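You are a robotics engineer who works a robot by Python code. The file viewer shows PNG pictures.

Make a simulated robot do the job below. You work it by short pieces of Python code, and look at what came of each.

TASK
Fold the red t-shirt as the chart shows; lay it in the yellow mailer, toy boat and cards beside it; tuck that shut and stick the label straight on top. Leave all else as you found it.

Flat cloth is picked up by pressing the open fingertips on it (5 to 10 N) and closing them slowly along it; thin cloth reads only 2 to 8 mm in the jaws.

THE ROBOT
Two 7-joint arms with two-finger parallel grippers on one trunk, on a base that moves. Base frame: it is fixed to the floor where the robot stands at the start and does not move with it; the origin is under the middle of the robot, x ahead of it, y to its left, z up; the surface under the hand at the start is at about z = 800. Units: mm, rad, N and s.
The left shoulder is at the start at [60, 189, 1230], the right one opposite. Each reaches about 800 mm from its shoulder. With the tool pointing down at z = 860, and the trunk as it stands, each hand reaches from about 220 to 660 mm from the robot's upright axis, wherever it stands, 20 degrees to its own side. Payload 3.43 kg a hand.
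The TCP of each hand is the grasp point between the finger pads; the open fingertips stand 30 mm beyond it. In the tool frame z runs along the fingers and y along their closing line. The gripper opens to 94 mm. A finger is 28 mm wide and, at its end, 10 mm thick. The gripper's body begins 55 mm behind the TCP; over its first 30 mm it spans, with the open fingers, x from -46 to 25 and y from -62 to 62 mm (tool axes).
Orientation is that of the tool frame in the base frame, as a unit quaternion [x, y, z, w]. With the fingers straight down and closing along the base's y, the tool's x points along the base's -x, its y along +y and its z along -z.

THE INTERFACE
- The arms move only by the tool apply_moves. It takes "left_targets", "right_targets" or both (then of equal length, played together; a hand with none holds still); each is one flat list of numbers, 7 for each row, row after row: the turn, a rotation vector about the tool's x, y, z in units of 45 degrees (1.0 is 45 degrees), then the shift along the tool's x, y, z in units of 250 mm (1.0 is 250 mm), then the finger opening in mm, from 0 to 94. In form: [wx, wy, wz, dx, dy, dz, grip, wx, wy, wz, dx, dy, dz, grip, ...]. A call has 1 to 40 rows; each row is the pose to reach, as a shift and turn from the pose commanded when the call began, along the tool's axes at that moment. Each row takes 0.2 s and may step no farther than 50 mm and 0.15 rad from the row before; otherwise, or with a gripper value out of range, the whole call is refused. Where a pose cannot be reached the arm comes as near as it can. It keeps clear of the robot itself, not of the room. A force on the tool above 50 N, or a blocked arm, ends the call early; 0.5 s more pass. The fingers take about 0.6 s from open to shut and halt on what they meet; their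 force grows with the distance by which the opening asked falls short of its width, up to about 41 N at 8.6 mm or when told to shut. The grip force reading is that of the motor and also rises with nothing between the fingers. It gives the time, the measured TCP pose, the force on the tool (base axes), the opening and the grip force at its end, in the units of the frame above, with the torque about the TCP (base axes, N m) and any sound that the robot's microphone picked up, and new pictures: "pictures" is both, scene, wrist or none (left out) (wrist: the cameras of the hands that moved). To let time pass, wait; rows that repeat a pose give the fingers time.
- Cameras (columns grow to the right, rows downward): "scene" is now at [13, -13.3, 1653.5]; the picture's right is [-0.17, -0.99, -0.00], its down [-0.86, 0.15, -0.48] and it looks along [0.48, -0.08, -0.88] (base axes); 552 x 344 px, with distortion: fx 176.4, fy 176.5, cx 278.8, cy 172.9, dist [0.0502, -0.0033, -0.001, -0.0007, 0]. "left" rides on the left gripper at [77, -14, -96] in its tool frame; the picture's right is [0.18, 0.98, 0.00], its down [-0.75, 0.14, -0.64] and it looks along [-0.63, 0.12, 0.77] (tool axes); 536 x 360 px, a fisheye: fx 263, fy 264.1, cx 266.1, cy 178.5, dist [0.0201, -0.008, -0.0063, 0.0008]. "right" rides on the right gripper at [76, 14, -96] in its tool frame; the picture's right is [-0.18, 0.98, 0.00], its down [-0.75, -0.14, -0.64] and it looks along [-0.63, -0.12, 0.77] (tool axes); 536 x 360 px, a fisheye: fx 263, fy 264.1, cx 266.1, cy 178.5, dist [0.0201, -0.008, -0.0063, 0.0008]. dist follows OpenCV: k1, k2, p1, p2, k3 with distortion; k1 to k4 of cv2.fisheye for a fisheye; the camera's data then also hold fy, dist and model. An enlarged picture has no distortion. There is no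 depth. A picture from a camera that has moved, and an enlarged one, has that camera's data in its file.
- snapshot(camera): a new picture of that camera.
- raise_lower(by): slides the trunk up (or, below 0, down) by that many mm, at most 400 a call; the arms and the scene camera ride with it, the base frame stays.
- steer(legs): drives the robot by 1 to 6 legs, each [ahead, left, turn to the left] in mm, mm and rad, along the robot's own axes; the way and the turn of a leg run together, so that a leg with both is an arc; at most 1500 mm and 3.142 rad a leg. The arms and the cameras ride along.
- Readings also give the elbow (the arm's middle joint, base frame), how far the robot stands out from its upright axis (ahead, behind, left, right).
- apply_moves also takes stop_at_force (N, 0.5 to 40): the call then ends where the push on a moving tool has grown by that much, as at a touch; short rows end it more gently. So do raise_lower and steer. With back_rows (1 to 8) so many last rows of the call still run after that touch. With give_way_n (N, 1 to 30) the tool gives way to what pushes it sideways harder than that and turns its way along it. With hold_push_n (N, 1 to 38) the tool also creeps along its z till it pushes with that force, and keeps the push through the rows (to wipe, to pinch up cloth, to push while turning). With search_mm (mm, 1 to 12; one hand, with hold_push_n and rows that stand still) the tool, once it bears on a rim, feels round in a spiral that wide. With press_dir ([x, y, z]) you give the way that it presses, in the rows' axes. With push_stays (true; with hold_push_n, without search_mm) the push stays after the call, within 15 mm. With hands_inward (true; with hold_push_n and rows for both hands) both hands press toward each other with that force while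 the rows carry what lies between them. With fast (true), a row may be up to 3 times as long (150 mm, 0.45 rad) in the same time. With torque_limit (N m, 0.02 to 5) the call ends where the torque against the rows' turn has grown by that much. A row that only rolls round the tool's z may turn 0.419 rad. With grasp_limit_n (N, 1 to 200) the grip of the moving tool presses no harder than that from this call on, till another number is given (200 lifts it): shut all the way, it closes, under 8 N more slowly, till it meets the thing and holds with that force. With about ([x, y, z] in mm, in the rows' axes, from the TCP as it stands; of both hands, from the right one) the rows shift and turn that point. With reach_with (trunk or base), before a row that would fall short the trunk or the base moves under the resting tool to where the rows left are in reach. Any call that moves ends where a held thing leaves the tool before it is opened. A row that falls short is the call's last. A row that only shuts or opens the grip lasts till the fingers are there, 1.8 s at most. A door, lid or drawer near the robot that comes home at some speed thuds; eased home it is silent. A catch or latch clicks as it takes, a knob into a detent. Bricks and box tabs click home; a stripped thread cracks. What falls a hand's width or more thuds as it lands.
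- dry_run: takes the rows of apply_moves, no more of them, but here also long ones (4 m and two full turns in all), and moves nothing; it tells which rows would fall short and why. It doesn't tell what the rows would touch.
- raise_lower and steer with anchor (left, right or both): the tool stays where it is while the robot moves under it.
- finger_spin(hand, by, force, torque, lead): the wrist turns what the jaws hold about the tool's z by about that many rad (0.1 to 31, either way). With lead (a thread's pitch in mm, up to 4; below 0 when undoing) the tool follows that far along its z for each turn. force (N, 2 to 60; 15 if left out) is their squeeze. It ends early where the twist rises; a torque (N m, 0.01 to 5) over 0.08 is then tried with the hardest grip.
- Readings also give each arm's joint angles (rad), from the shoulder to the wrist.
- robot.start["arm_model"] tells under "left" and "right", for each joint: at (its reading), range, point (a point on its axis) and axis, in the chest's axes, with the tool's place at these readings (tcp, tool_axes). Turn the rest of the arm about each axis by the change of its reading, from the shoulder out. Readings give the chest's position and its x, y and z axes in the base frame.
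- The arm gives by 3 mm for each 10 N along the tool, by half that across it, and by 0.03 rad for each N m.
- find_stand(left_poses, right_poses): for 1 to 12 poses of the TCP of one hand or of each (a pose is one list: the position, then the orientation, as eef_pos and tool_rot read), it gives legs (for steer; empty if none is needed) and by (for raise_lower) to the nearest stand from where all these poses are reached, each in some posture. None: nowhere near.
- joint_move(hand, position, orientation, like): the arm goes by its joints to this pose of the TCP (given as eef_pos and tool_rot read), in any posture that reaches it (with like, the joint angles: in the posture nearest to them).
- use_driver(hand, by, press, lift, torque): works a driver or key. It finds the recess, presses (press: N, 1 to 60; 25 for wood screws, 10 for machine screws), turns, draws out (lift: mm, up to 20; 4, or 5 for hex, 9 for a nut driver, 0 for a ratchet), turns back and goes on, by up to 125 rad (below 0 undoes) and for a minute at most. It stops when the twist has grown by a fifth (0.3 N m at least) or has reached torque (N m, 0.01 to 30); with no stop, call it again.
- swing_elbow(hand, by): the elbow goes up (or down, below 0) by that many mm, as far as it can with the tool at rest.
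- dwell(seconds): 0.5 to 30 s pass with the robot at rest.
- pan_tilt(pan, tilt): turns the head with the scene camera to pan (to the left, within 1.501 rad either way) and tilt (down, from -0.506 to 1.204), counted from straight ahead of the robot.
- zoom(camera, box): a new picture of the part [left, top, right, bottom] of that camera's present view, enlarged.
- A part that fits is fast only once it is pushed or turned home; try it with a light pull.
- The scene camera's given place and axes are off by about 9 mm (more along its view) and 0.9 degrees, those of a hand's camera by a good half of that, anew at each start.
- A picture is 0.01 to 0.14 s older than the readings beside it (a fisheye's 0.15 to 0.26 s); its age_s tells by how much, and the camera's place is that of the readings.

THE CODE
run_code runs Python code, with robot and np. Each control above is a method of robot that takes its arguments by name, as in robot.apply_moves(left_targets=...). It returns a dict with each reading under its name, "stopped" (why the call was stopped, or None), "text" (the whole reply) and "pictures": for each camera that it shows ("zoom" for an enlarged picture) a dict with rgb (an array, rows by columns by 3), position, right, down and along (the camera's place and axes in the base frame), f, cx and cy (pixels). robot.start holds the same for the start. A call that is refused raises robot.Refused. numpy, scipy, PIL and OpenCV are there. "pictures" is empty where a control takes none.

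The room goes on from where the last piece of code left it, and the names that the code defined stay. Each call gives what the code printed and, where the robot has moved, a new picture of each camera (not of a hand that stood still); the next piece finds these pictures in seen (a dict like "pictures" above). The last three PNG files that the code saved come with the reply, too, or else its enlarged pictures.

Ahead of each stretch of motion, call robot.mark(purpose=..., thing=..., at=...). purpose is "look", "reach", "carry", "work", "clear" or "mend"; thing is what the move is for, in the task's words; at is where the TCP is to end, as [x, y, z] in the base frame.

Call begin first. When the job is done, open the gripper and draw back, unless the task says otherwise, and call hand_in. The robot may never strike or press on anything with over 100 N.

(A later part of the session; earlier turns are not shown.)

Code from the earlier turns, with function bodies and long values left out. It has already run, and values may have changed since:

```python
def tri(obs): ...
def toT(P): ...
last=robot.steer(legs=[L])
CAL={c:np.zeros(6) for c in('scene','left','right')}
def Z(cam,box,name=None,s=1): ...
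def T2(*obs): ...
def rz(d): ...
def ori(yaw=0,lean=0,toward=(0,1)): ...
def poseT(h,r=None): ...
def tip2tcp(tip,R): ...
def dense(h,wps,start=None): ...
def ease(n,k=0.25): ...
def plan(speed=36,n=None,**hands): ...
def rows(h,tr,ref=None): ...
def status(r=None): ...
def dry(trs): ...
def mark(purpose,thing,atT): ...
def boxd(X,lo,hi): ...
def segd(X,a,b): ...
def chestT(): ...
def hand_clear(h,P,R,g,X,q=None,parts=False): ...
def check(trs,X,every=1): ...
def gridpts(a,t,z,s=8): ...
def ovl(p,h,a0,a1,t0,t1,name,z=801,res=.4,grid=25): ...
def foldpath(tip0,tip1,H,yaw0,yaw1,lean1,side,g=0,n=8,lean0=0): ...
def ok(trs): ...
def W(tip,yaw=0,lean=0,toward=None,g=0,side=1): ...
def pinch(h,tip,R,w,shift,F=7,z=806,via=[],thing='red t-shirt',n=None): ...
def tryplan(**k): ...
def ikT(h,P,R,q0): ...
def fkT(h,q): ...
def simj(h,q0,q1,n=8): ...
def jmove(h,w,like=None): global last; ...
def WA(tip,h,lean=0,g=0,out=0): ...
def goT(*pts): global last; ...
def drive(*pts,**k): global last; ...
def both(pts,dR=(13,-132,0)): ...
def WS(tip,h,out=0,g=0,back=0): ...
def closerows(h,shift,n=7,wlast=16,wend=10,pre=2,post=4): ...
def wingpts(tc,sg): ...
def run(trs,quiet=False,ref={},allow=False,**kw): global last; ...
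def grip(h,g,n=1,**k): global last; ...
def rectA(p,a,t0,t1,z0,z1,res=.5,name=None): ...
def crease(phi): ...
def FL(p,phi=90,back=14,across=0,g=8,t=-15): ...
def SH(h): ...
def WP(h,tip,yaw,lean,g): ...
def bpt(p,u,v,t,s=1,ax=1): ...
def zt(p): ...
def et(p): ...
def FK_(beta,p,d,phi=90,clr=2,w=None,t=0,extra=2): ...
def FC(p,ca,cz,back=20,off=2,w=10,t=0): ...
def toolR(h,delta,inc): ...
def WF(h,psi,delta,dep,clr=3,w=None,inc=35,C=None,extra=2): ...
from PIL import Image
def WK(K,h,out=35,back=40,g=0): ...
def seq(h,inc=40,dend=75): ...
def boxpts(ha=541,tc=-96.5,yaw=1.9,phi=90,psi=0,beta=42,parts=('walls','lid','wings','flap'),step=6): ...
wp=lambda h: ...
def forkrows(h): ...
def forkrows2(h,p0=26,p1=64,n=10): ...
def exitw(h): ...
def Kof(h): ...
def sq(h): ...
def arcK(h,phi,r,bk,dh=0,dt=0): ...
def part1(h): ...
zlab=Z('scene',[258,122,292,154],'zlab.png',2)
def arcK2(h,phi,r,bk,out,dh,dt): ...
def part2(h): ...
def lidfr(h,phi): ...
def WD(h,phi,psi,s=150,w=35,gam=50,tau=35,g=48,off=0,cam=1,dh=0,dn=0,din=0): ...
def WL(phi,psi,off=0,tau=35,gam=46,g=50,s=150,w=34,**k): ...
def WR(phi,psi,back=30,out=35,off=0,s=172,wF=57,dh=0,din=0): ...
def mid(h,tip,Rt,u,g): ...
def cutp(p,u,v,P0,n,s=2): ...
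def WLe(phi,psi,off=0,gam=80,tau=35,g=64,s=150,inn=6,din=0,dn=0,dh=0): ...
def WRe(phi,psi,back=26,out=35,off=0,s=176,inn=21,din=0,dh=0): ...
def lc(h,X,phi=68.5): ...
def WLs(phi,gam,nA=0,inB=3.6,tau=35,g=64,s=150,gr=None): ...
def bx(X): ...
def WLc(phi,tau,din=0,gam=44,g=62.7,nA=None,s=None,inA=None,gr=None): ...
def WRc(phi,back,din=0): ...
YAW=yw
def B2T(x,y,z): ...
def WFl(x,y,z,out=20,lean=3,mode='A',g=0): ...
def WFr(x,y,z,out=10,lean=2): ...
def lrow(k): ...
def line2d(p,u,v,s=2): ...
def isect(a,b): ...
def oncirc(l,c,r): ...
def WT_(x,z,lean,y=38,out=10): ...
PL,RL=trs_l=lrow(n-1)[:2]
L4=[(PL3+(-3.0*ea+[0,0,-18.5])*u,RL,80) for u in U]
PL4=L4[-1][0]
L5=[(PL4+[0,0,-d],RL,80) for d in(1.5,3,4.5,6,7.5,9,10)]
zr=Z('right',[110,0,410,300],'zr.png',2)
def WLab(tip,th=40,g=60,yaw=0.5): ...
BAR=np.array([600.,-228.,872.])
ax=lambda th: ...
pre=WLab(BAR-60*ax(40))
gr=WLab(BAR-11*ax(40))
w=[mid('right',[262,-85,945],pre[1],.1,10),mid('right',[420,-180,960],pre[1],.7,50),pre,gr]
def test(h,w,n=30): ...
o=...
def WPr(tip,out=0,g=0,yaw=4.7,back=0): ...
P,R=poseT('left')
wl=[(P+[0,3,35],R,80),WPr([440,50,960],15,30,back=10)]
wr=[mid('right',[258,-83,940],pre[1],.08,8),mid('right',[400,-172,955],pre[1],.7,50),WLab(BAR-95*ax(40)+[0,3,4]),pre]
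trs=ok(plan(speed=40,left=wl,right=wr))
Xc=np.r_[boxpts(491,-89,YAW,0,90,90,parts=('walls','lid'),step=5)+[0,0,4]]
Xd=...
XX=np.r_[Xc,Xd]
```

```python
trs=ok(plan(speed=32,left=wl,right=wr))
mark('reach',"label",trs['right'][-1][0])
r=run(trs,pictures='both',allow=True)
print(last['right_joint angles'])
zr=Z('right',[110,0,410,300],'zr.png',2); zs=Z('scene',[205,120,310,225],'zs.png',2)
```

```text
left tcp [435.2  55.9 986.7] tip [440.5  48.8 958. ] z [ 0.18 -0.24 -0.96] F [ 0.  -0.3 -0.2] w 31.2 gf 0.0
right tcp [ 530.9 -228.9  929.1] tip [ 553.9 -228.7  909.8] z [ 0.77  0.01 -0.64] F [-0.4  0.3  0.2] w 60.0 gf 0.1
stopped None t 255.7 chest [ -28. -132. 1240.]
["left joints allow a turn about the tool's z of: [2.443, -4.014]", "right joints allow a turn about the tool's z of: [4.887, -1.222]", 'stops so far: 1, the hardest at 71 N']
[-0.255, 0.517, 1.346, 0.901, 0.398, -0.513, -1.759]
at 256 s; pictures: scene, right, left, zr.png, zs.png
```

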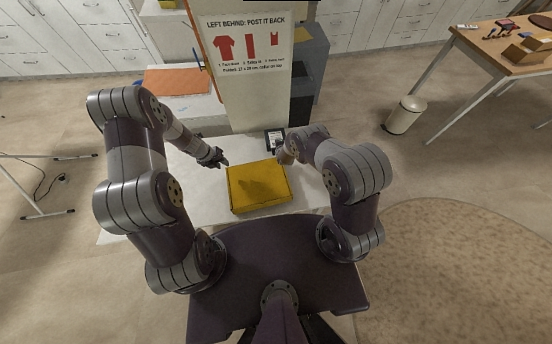

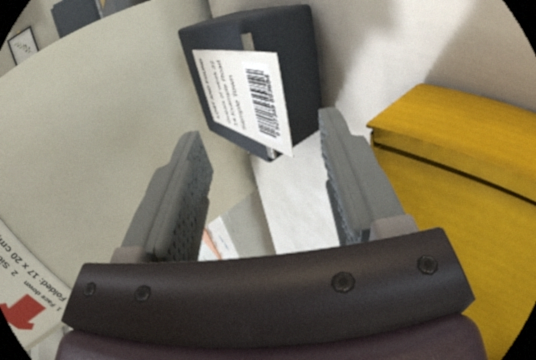

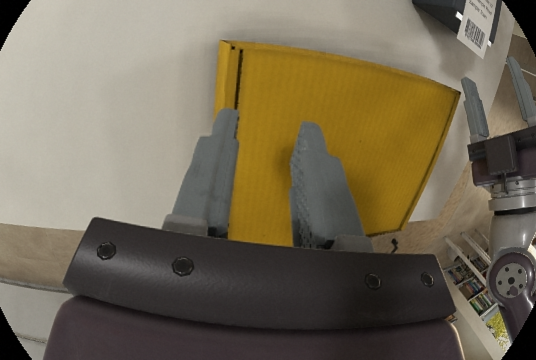

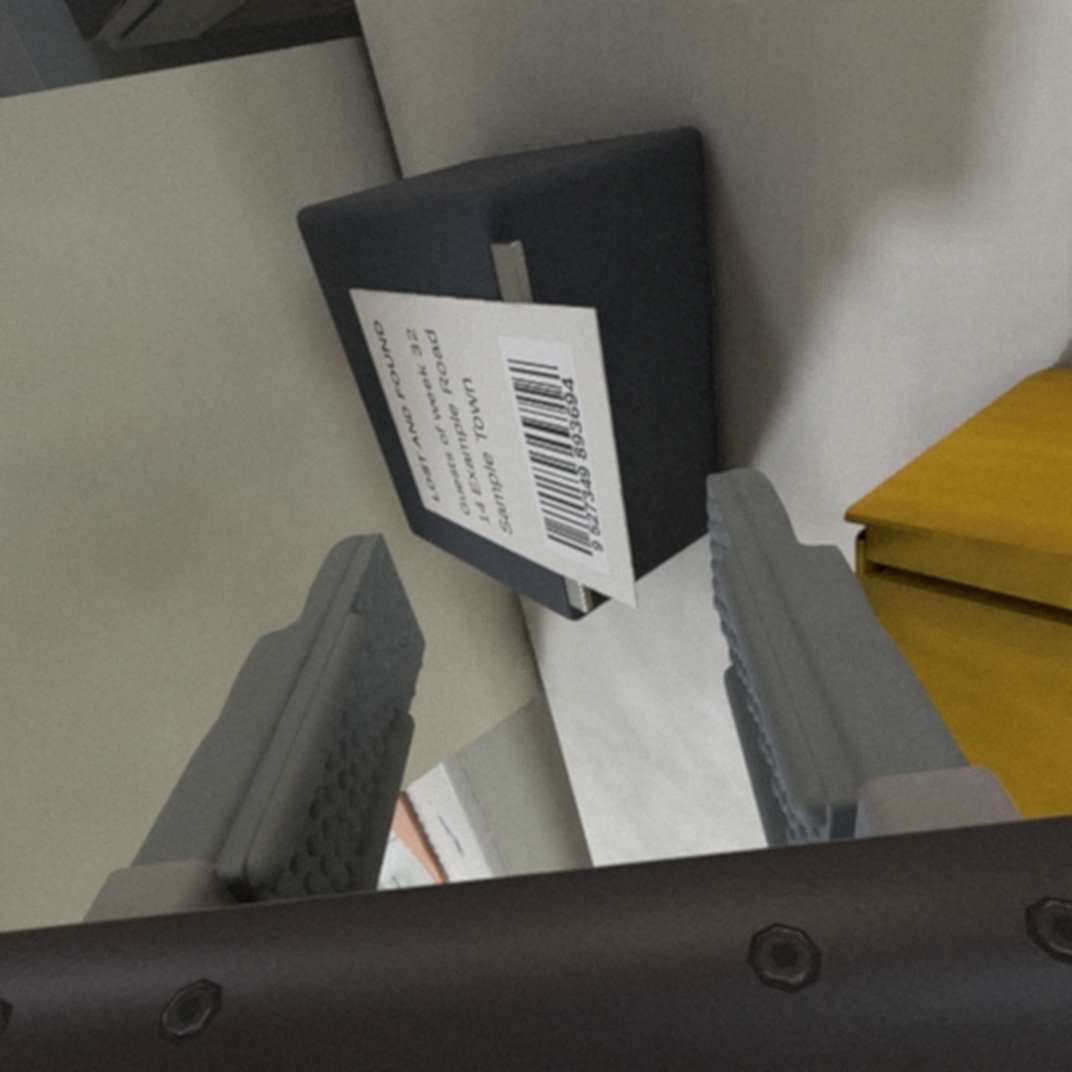

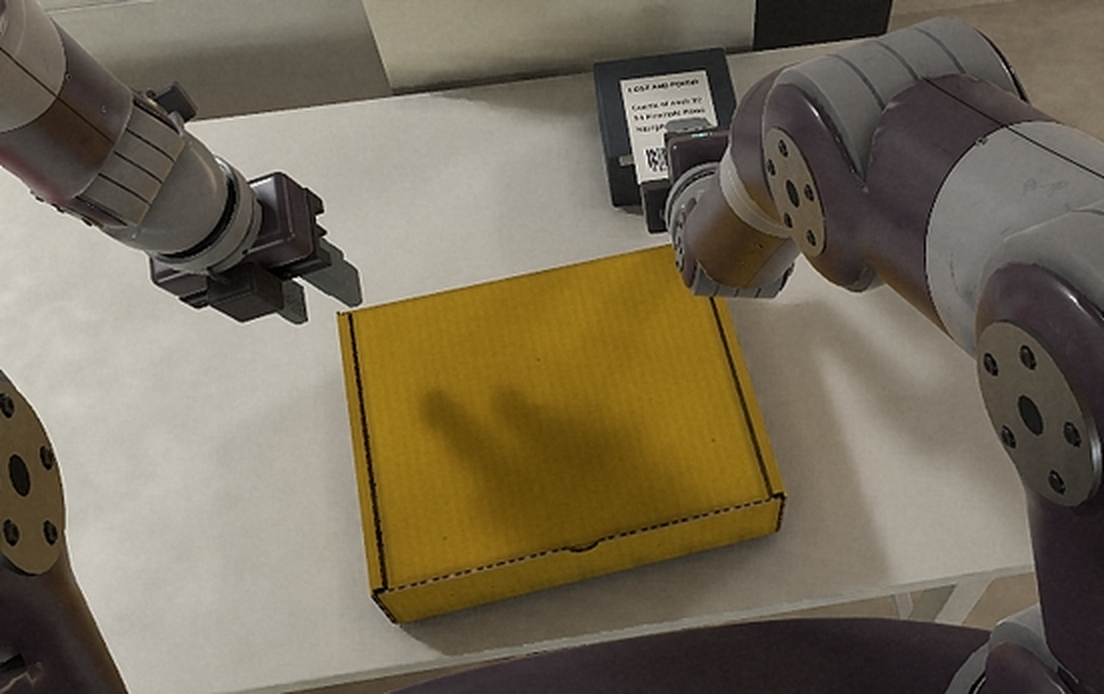

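```python
cs=[(350,289),(595,308),(638,607),(423,506)]
for z in(866,869,872,875):
    Q=np.array([bpt(zr,u,v,z,2,2) for u,v in cs]); print(z,Q[:,:2].round(1).tolist(),[round(np.linalg.norm(Q[i]-Q[(i+1)%4]),1) for i in range(4)])
for (u,v),(a,b) in zip(cs,[(681,172),(756,507),(460,546),(401,207)]):
    X,e=tri([(zr,(u+.5)/2-.5,(v+.5)/2-.5),(zlab,(a+.5)/2-.5,(b+.5)/2-.5)]); print(toT(X).round(1),e)
print('bar',[bpt(zr,u,v,869,2,2) for u,v in[(492,246),(511,244),(567,580),(583,610)]])
print('block foot',bpt(zr,700,128,799,2,2),'box back corner',bpt(zr,846,517,872,2,2))
P,R=poseT('right'); g=last['right_grip_width']
for nm,u,v,y in(('lower',708,476,1),('upper',381,534,-1)):
    print(nm,cutp(zr,u,v,P+R@[14,0,0],R[:,0]).round(1),(P+R@[14,y*g/2,30]).round(1))
print('calibration',CAL if len(str(CAL))<600 else '')
```

```text
866 [[710.0, -260.2], [583.8, -261.6], [582.0, -181.2], [708.8, -178.3]] [np.float64(126.2), np.float64(80.4), np.float64(126.8), np.float64(81.9)]
869 [[703.0, -261.2], [580.2, -262.6], [578.5, -184.5], [701.8, -181.7]] [np.float64(122.8), np.float64(78.1), np.float64(123.3), np.float64(79.5)]
872 [[695.9, -262.3], [576.7, -263.6], [575.1, -187.7], [694.8, -185.0]] [np.float64(119.2), np.float64(75.9), np.float64(119.7), np.float64(77.3)]
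875 [[688.9, -263.4], [573.2, -264.7], [571.6, -191.0], [687.8, -188.4]] [np.float64(115.7), np.float64(73.7), np.float64(116.2), np.float64(75.0)]
[ 673.9 -263.   879.8] [2.9, 2.9]
[ 566.1 -264.2  877.2] [3.5, 3.5]
[ 570.4 -188.3  871.3] [3.8, 3.8]
[ 678.9 -188.8  875.7] [4.2, 4.2]
bar [array([ 614.4, -274.1,  869. ]), array([ 606.5, -274.5,  869. ]), array([ 610.9, -181.1,  869. ]), array([ 605.4, -171.8,  869. ])]
block foot [ 610.9 -285.6  799. ] box back corner [ 516.1 -232.8  872. ]
lower [ 534.2 -242.8  887.2] [ 534.7 -242.8  886.8]
upper [ 571.4 -242.6  934.5] [ 573.3 -242.6  932.8]
calibration {'scene': array([ -3.71285538,   4.19048167,  -1.11251333,  -7.14698015,
        -4.62398292, -13.96407834]), 'left': array([  0.45745848,  -2.11969182,   8.55048372, -10.77924263,
        -7.63501795,  -5.75619901]), 'right': array([ 0.79010885, -1.3223026 , 12.2157519 , 13.7559554 ,  8.29345156,
       -6.37878778])}
at 256 s; pictures: none, as the robot has not moved
```

```python
BAR=np.array([605.,-225.6,872.5])
gr=WLab(BAR-10*ax(40),40,54,0.8)
trs=ok(plan(speed=14,right=[WLab(BAR-40*ax(40)+[0,0,-1],40,60,0.7),gr])); print(len(trs['right']))
mark('reach',"label",gr[0])
r=run(trs,pictures='wrist',allow=True,stop_at_force=6)
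zr=Z('right',[150,30,370,250],'zr.png',2)
```

```text
5
left tcp [435.3  55.4 986.9] tip [440.6  48.5 958.2] z [ 0.18 -0.23 -0.96] F [ 0.1 -0.2 -0.2] w 31.2 gf 0.1
right tcp [ 575.1 -225.3  898.5] tip [ 598.1 -225.   879.1] z [ 0.76  0.01 -0.65] F [-0.6  0.1  0. ] w 54.0 gf 0.0
stopped None t 258.2 chest [ -28. -132. 1240.]
["right joints allow a turn about the tool's z of: [5.236, -1.222]", 'stops so far: 1, the hardest at 71 N']
at 258 s; pictures: scene, right, zr.png
```

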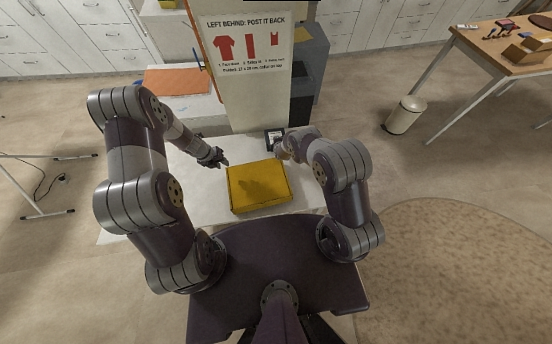

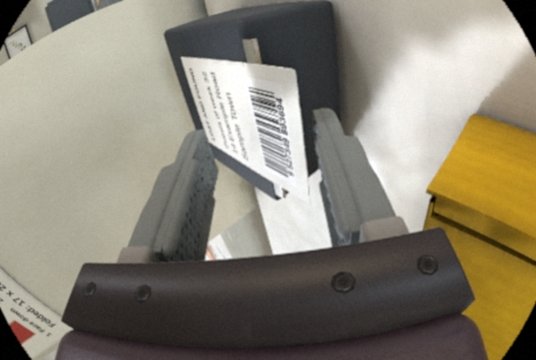

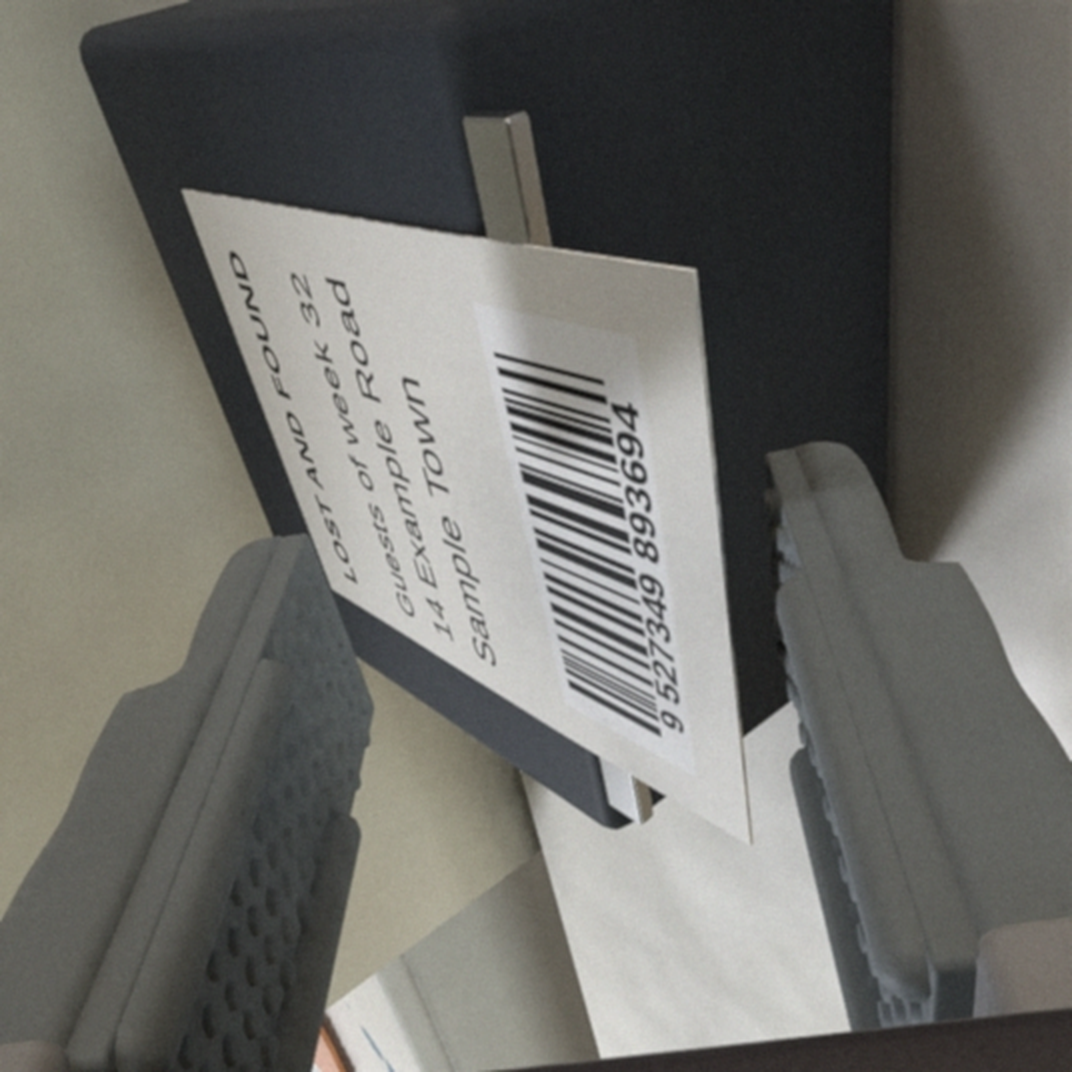

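```python
cs=[(182,189),(695,268),(751,842)]
for z in(869,872,875):
    Q=np.array([bpt(zr,u,v,z,2,2) for u,v in cs]); print(z,Q[:,:2].round(1).tolist(),[round(np.linalg.norm(Q[i]-Q[i+1]),1) for i in range(2)],'bar',bpt(zr,526,243,z,2,2),bpt(zr,487,238,z,2,2))
P,R=poseT('right')
Q=np.array([bpt(zr,u,v,873,2,2) for u,v in [(695,268),(751,842),(526,243),(487,238)]]); print(((Q-P)@R).round(1))
```

```text
869 [[701.5, -261.9], [579.3, -263.2], [577.9, -185.6]] [np.float64(122.2), np.float64(77.6)] bar [ 605.7 -262.8  869. ] [ 613.2 -262.6  869. ]
872 [[693.5, -263.3], [576.2, -264.5], [574.8, -190.0]] [np.float64(117.3), np.float64(74.5)] bar [ 601.6 -264.1  872. ] [ 608.7 -263.9  872. ]
875 [[685.5, -264.6], [573.1, -265.8], [571.8, -194.4]] [np.float64(112.4), np.float64(71.4)] bar [ 597.4 -265.4  875. ] [ 604.3 -265.3  875. ]
[[ 39.5  19.9  16.1]
 [-34.   19.9  15.8]
 [ 39.6   3.8  35.2]
 [ 39.5  -0.8  40.5]]
at 258 s; pictures: none, as the robot has not moved
```

```python
mark('reach',"label",gr[0])
grip('right',0,grasp_limit_n=18,pictures='wrist')
print(last['right_moment'])
zr=Z('right',[150,30,370,250],'zr.png',2); zl=Z('left',[400,0,536,136],'zl.png',2)
```

```text
left tcp [434.4  55.3 987.1] tip [439.7  48.4 958.4] z [ 0.18 -0.23 -0.96] F [-0.  -0.5 -0.1] w 31.2 gf 0.0
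right tcp [ 575.7 -225.2  901.7] tip [ 598.9 -224.9  882.7] z [ 0.77  0.01 -0.63] F [-0.2  0.4  7.7] w 0.4 gf 35.3
stopped None t 260.9 chest [ -29. -132. 1241.]
["right joints allow a turn about the tool's z of: [5.236, -1.222]", 'stops so far: 1, the hardest at 71 N']
[0.16, -0.32, -0.02]
at 261 s; pictures: scene, right, zr.png, zl.png
```

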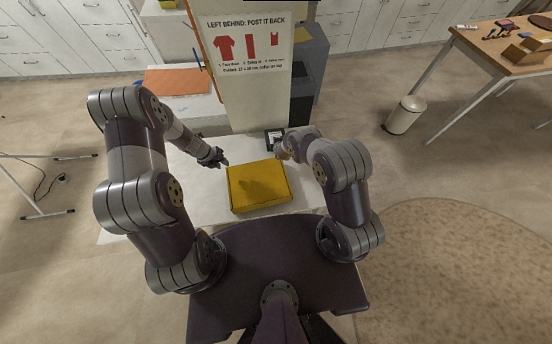

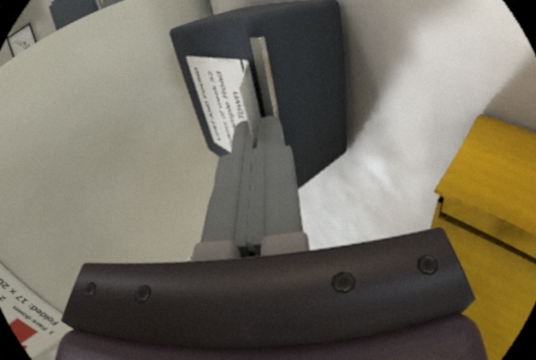

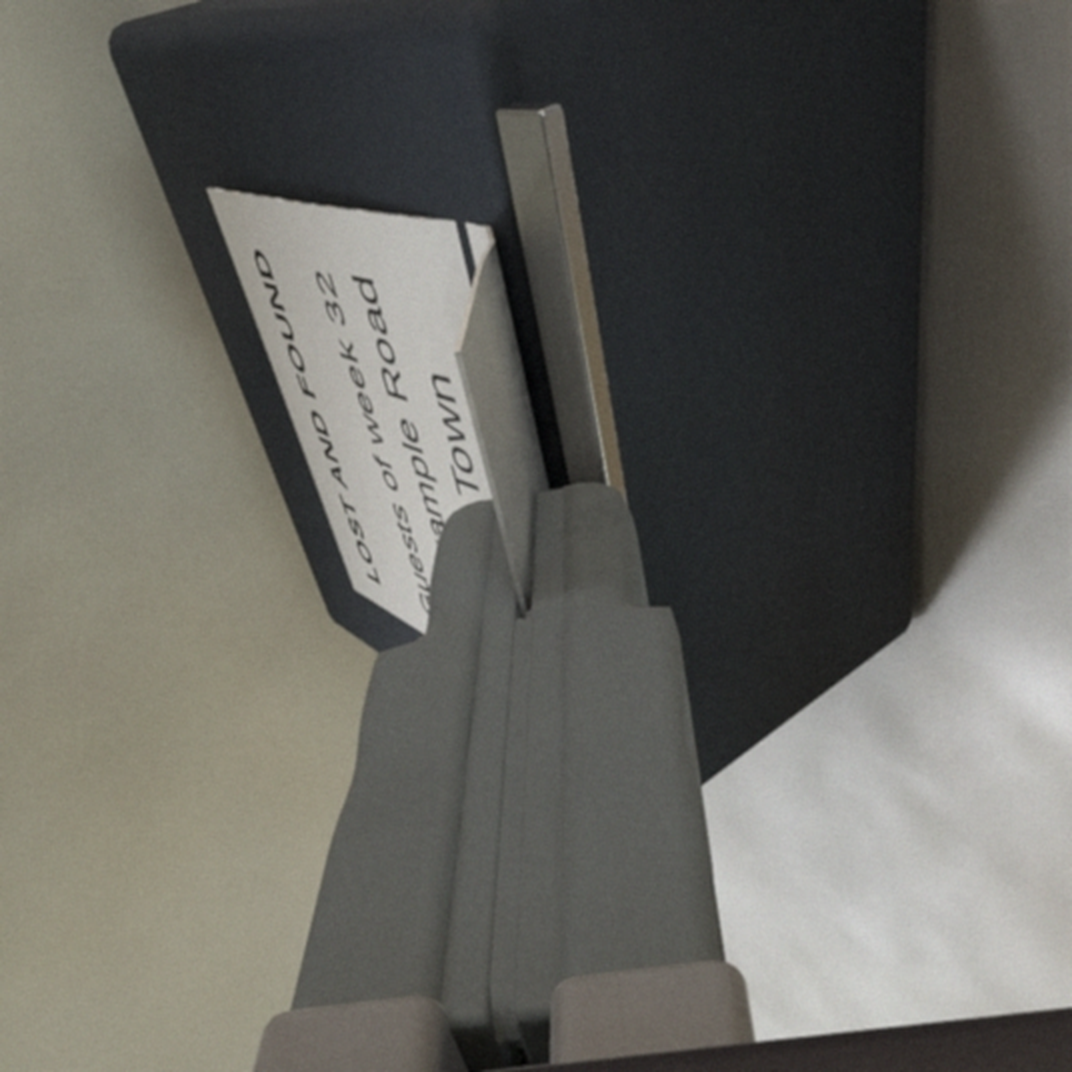

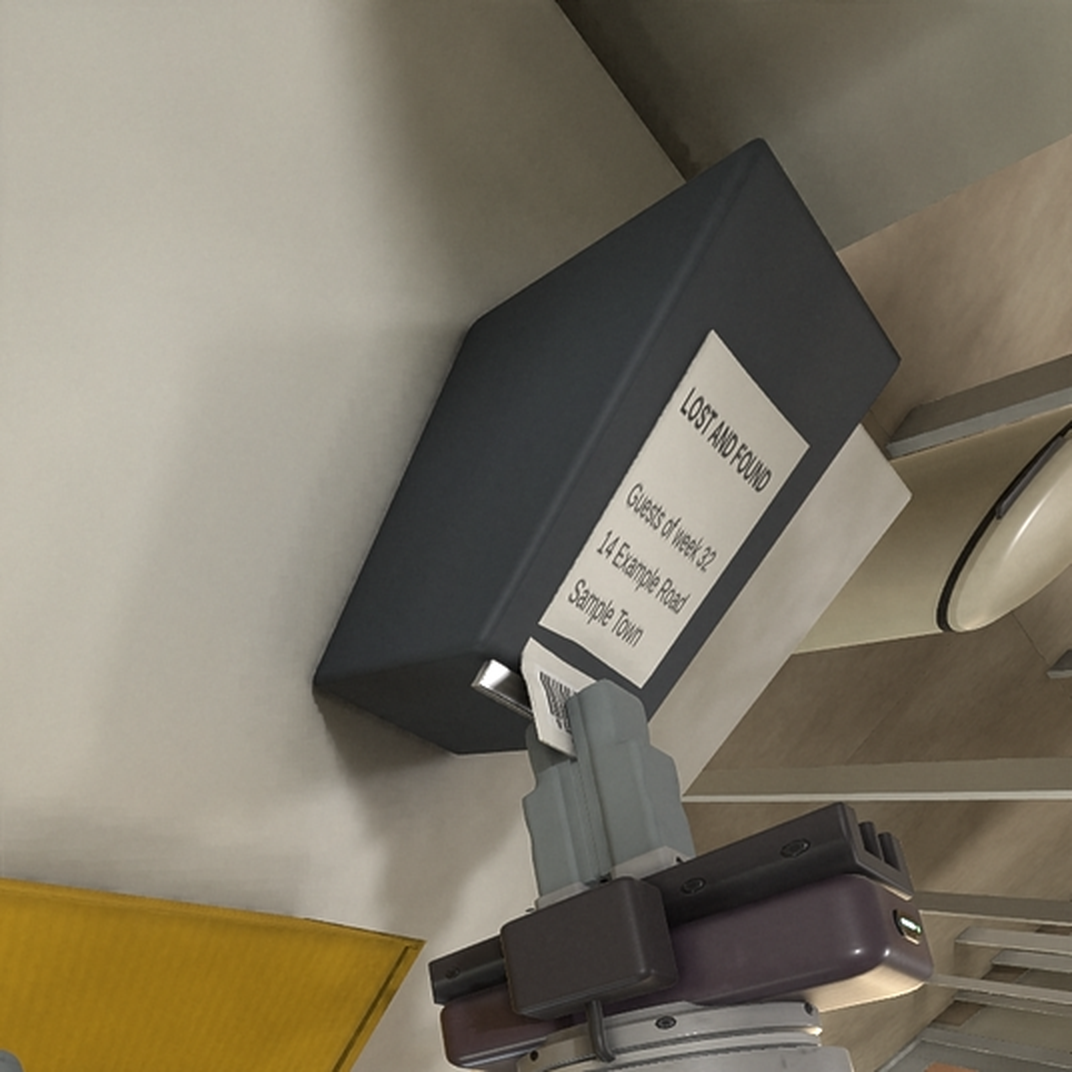

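```python
PG,RG=gr[0],gr[1]
arcz=[(0,3),(0,6),(.3,10),(1.3,14),(3,19),(5,23)]
tr=[(PG+[a,0,z],RG,0) for a,z in arcz]
ok({'right':tr})
mark('work',"label",tr[-1][0])
r=run({'right':tr},pictures='wrist',allow=True,ref={'right':(PG,RG)},stop_at_force=16)
print(last['right_moment'])
zr=Z('right',[150,0,370,220],'zr.png',2); zl=Z('left',[400,0,536,136],'zl.png',2)
```

```text
left tcp [435.2  55.2 987.1] tip [440.5  48.3 958.4] z [ 0.18 -0.23 -0.96] F [ 0.2 -0.5 -0.1] w 31.2 gf 0.1
right tcp [ 579.5 -225.9  922.1] tip [ 602.5 -225.6  902.9] z [ 0.77  0.01 -0.64] F [-0.7  0.3 -0.1] w 0.4 gf 34.8
stopped None t 262.6 chest [ -28. -132. 1241.]
["right joints allow a turn about the tool's z of: [5.411, -1.222]", 'stops so far: 1, the hardest at 71 N']
[-0.01, -0.07, -0.04]
at 263 s; pictures: scene, right, zr.png, zl.png
```

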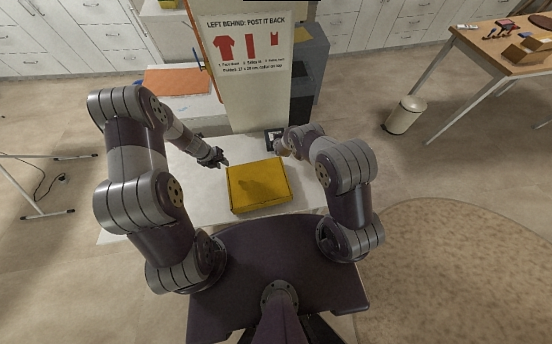

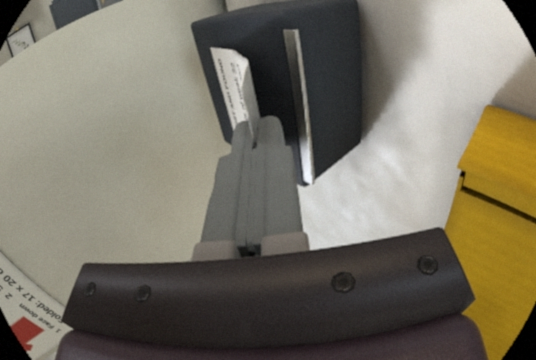

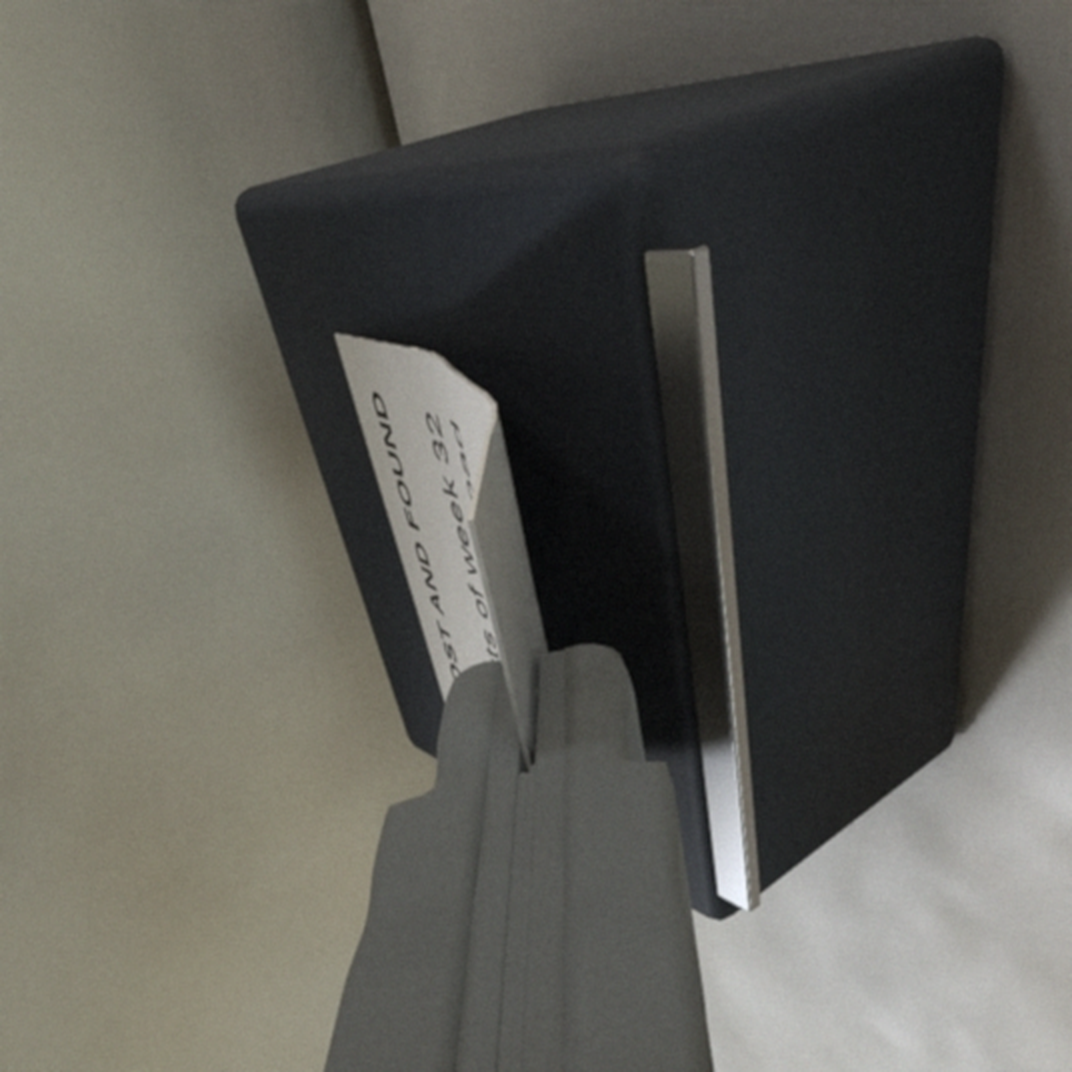

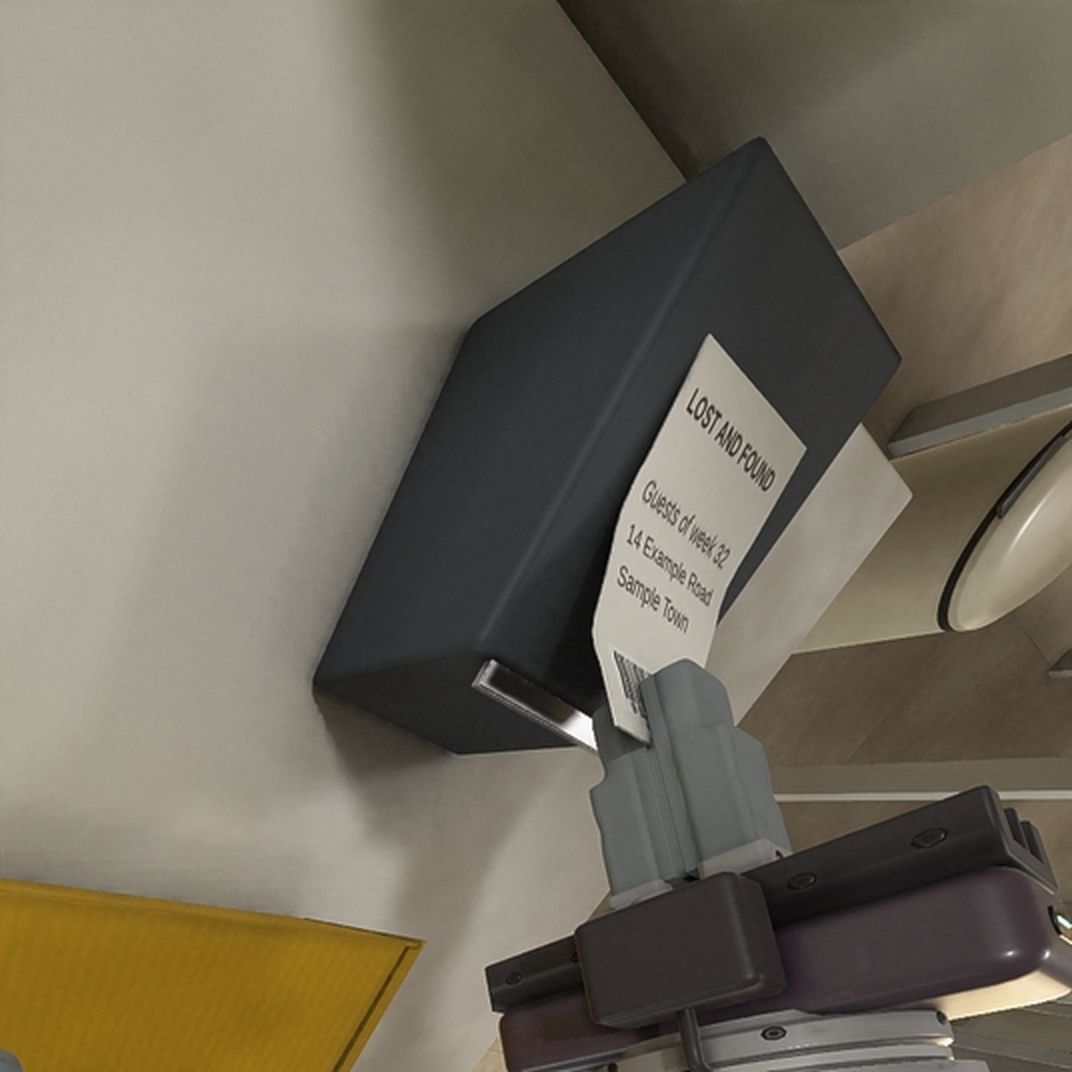

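```python
P1=tr[-1][0]
tr=[(PG+[a,0,z],RG,0) for a,z in[(7.5,29),(10.5,36),(14,44),(17,52),(19,61),(19,71),(17,81),(13,90),(9,96)]]
ok({'right':tr})
mark('work',"label",tr[-1][0])
r=run({'right':tr},pictures='wrist',allow=True,ref={'right':(P1,RG)},stop_at_force=6)
zr=Z('right',[150,0,370,220],'zr.png',2); zl=Z('left',[400,0,536,136],'zl.png',2); zs=Z('scene',[250,110,310,160],'zs.png',2)
```

```text
left tcp [435.1  55.2 987.1] tip [440.4  48.4 958.4] z [ 0.18 -0.23 -0.96] F [ 0.  -0.3 -0.1] w 31.2 gf 0.0
right tcp [ 583.2 -225.4  994.7] tip [ 606.2 -225.   975.5] z [ 0.77  0.01 -0.64] F [-0.5  0.1  0.2] w 0.4 gf 35.1
stopped None t 266.2 chest [ -28. -132. 1237.]
["right joints allow a turn about the tool's z of: [5.76, -1.222]", 'stops so far: 1, the hardest at 71 N']
at 266 s; pictures: scene, right, zr.png, zl.png, zs.png
```

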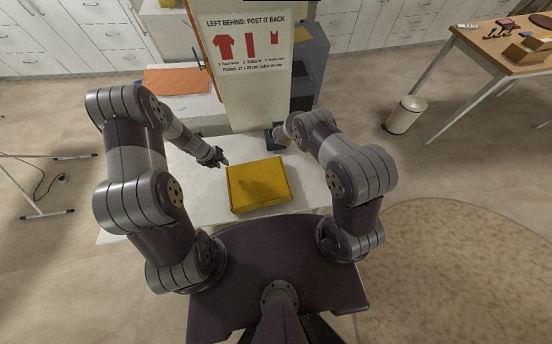

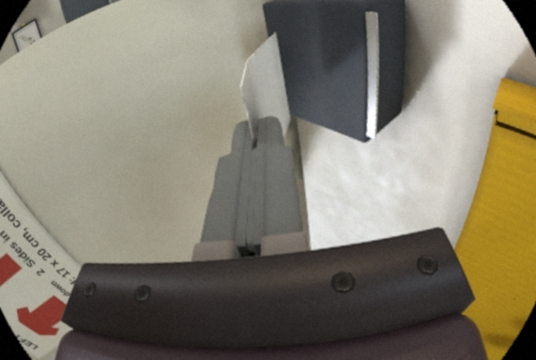

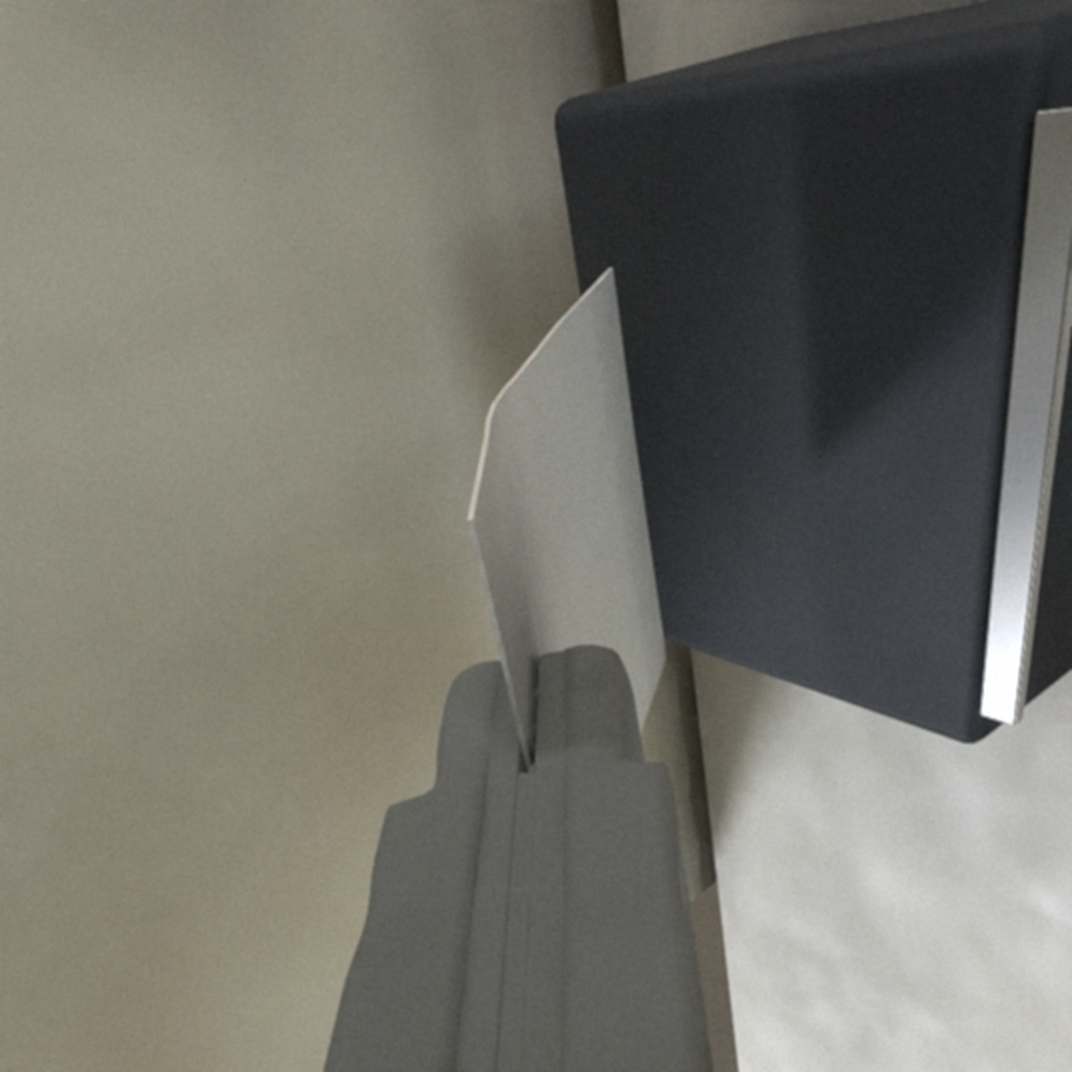

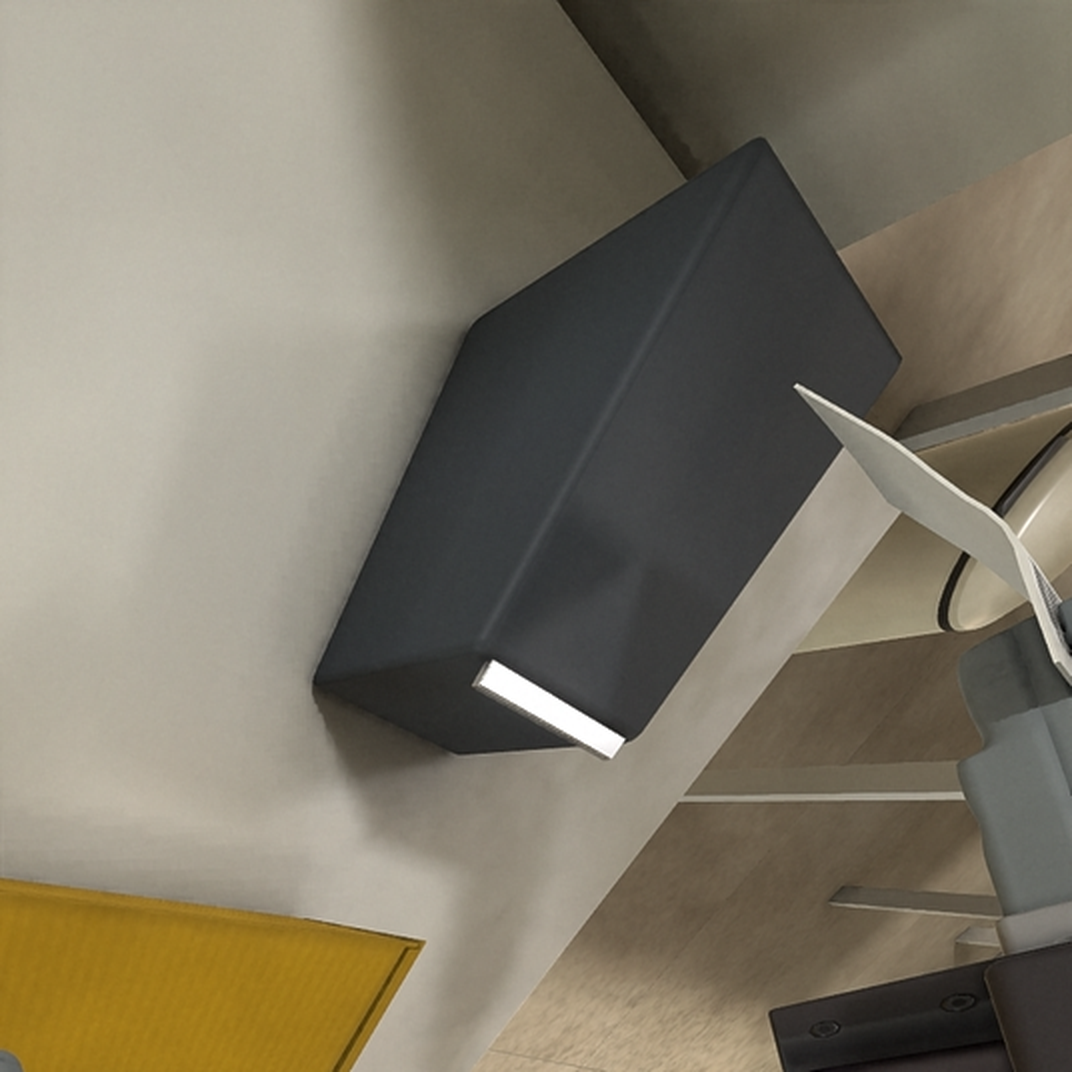

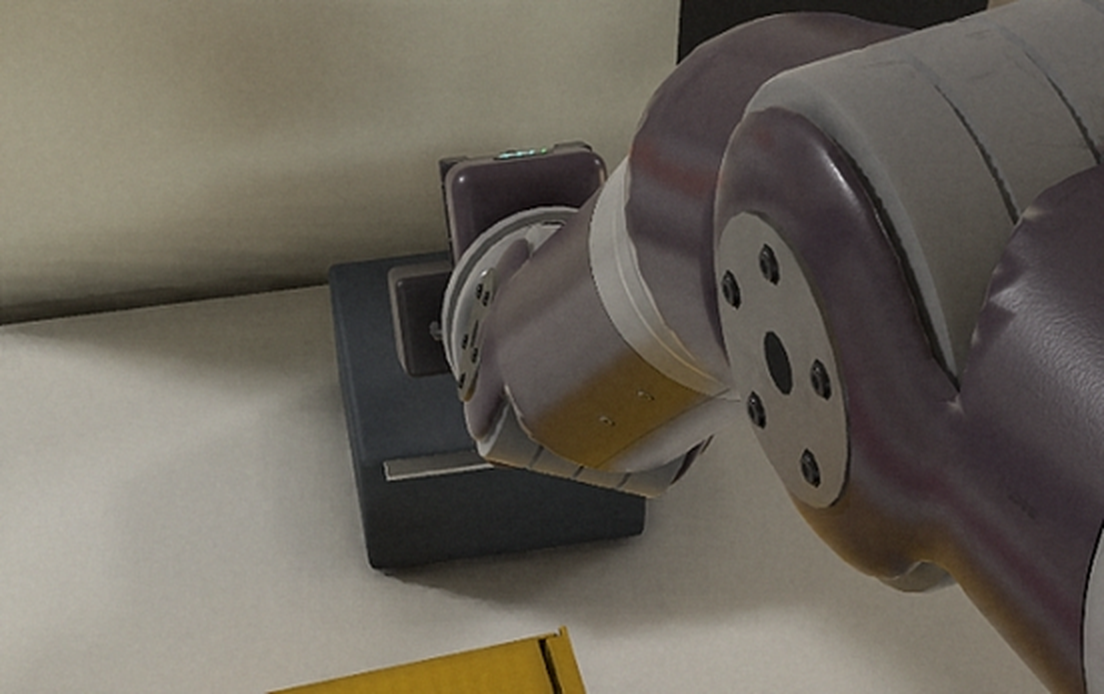

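```python
P,R=poseT('right')
tf=lambda X:((np.array(X)-P)@R).round(1)
for x in(38,40):
    print(x,[tf(cutp(zr,u,v,P+R@[x,0,0],R[:,0])) for u,v in[(470,519),(491,405),(553,327),(611,268)]],'far left',tf(cutp(zr,665,660,P+R@[x-75,0,0],R[:,0])))
print('front edge on mid-plane',[tf(cutp(zr,u,v,P,R[:,1])) for u,v in[(470,519),(500,655),(528,768)]])
print('left cam: left edge',[tf(cutp(zl,u,v,P+R@[-36,0,0],R[:,0])) for u,v in[(796,385),(900,437),(1017,531)]],'far right',tf(cutp(zl,892,503,P+R@[39,0,0],R[:,0])))
print('tri far R',T2((zr,611,268,2),(zl,892,503,2)),'far L',T2((zr,665,660,2),(zl,796,385,2)))
```

```text
38 [array([38. , -1.6, 10. ]), array([38. , -2.1, 51.5]), array([38. ,  5.4, 93. ]), array([ 38. ,  16.2, 138.4])] far left [-37.   16.6 122.6]
40 [array([40. , -0.6,  3.8]), array([40. , -1.1, 42.7]), array([40. ,  5.9, 81.5]), array([ 40.,  16., 124.])] far left [-35.   16.5 118.6]
front edge on mid-plane [array([41.3,  0. , -0.3]), array([29.3, -0. , -1.7]), array([16.8, -0. , -1.1])]
left cam: left edge [array([-36. ,  23.9, 122. ]), array([-36. ,  13.6,  86. ]), array([-36. ,   5.2,  44.1])] far right [ 39.   23.7 120. ]
tri far R (array([ 664., -264.,  902.]), [3.9, 3.9]) far L (array([ 663., -187.,  901.]), [3.6, 3.6])
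at 266 s; pictures: none, as the robot has not moved
```

```python
fl=bpt(zs,564,628,872,2,2); print('back right corner',fl)
def sh(w,d): return [(x[0]+d,x[1],x[2]) for x in w]
place=[WLab([470,-160,975],40,0,3),WLab([385,-100,960],40,0,4.7),WLab([349,-100,882],40,0,4.7),WLab([318,-103,908],40,14,4.7),WLab([290,-200,960],50,30,4.7)]
press=[WPr([416,-95,930],0,30),WPr([416,-95,873],0,30),WPr([379,-98,873],0,30),WPr([341,-101,873],0,30)]
for nm,d in(('up80',[0,0,-80]),('up130',[0,0,-130]),('back100',[100,0,0]),('back130 left50',[130,-50,0])):
    print(nm); o=test('right',sh(place,np.array(d)),24); print(o[[8,12,16,20]]); o=test('left',sh(press,np.array(d)),10); print(o[[-3,-1]])
```

```text
back right corner [ 506.8 -233.7  872. ]
up80
right hand would fall short: row 18, 19, 20, 21, 22, 23, 24 (row 18: the arm would meet the robot's body; short by 24.0 mm and 0.0 rad; the last pose is in reach with the trunk moved by -150.0 mm; with reach_with the robot looks for a place from which the rows are in reach)
[[-0.59  0.41  1.47  1.06  0.64 -0.71 -1.72]
 [-0.87  0.43  1.49  1.11  0.86 -0.8  -1.68]
 [-0.98  0.77  1.49  0.89  0.9  -0.87 -1.57]
 [-1.07  0.4   1.61  1.21  0.93 -0.88 -1.48]]
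left hand would fall short: row 3, 4, 5, 6, 7, 8, 9 (row 3: joint 5 at its end (1 is at the shoulder); short by 9.0 mm and 0.017 rad; another posture of the arm reaches the last pose; with reach_with the robot looks for a place from which the rows are in reach)
[[-0.36  1.42 -0.22  1.75 -2.86 -0.17  0.17]
 [-0.48  1.38 -0.21  1.98 -2.75  0.    0.16]]
up130
right hand would fall short: row 19, 20, 21, 22, 23, 24 (row 19: the arm would meet the robot's body; short by 23.0 mm and 0.0 rad; the last pose is in reach with the trunk moved by 100.0 mm; with reach_with the robot looks for a place from which the rows are in reach)
[[-0.53  0.65  1.44  0.89  0.57 -0.72 -1.69]
 [-0.84  0.66  1.46  0.93  0.82 -0.81 -1.65]
 [-0.96  1.05  1.38  0.71  0.88 -0.87 -1.57]
 [-1.07  0.69  1.57  0.99  0.92 -0.9  -1.45]]
left hand would fall short: row 4, 5, 6, 7, 8, 9 (row 4: joint 5 at its end (1 is at the shoulder); short by 29.0 mm and 0.035 rad; another posture of the arm reaches the last pose; with reach_with the robot looks for a place from which the rows are in reach)
[[-0.36  1.57 -0.22  1.59 -2.86 -0.18  0.16]
 [-0.48  1.36  0.12  1.66 -2.86  0.    0.27]]
back100
every row is in reach
[[-0.6   0.35  1.22  1.16  0.83 -0.55 -1.96]
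 [-0.67  0.47  1.31  1.09  0.78 -0.66 -1.82]
 [-0.76  0.41  1.39  1.15  0.8  -0.74 -1.74]
 [-0.7   0.13  1.44  1.41  0.74 -0.68 -1.73]]
left hand would fall short: row 2, 3, 4, 5, 6, 7, 8, 9, 10 (row 2: joint 5 at its end (1 is at the shoulder); short by 10.0 mm and 0.017 rad; another posture of the arm reaches the last pose; with reach_with the robot looks for a place from which the rows are in reach)
[[-0.26  1.32 -0.22  1.48 -2.86 -0.51  0.1 ]
 [-0.33  1.22 -0.22  1.78 -2.86 -0.33  0.15]]
back130 left50
every row is in reach
[[-0.48  0.31  1.34  1.11  0.61 -0.54 -1.85]
 [-0.51  0.51  1.41  0.98  0.55 -0.65 -1.74]
 [-0.57  0.29  1.49  1.17  0.58 -0.71 -1.71]
 [-0.45  0.04  1.51  1.39  0.47 -0.62 -1.69]]
left hand would fall short: row 2, 3, 4, 5, 6, 7, 8, 9, 10 (row 2: joint 5 at its end (1 is at the shoulder); short by 9.0 mm and 0.017 rad; another posture of the arm reaches the last pose; with reach_with the robot looks for a place from which the rows are in reach)
[[-0.31  1.45 -0.22  1.15 -2.86 -0.7   0.18]
 [-0.39  1.3  -0.22  1.55 -2.86 -0.47  0.22]]
at 266 s; pictures: scene
```

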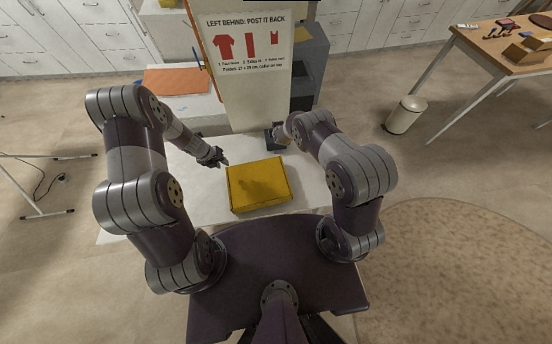

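```python
press=[WPr([416,-105,930],18,0),WPr([416,-105,876],18,0),WPr([379,-108,876],18,0),WPr([341,-111,876],18,0)]
o=test('left',sh(press,np.array([100,0,0])),10); print(o[[-3,-1]])
zl=Z('left',[250,130,536,360],'zl.png',2)
pr_=robot.snapshot(camera='right')['pictures']['right']; Image.fromarray(pr_['rgb']).resize((1072,720)).save('pr.png')
print([l for l in last['text'].split('\n') if 'stands' in l])
```

```text
every row is in reach
[[-0.2   1.12  0.22  1.23 -2.55 -0.56 -0.23]
 [-0.24  0.9   0.43  1.44 -2.29 -0.4  -0.49]]
['stands out: [640.0, 260.0, 290.0, 270.0]']
at 266 s; pictures: scene, zl.png, pr.png
```

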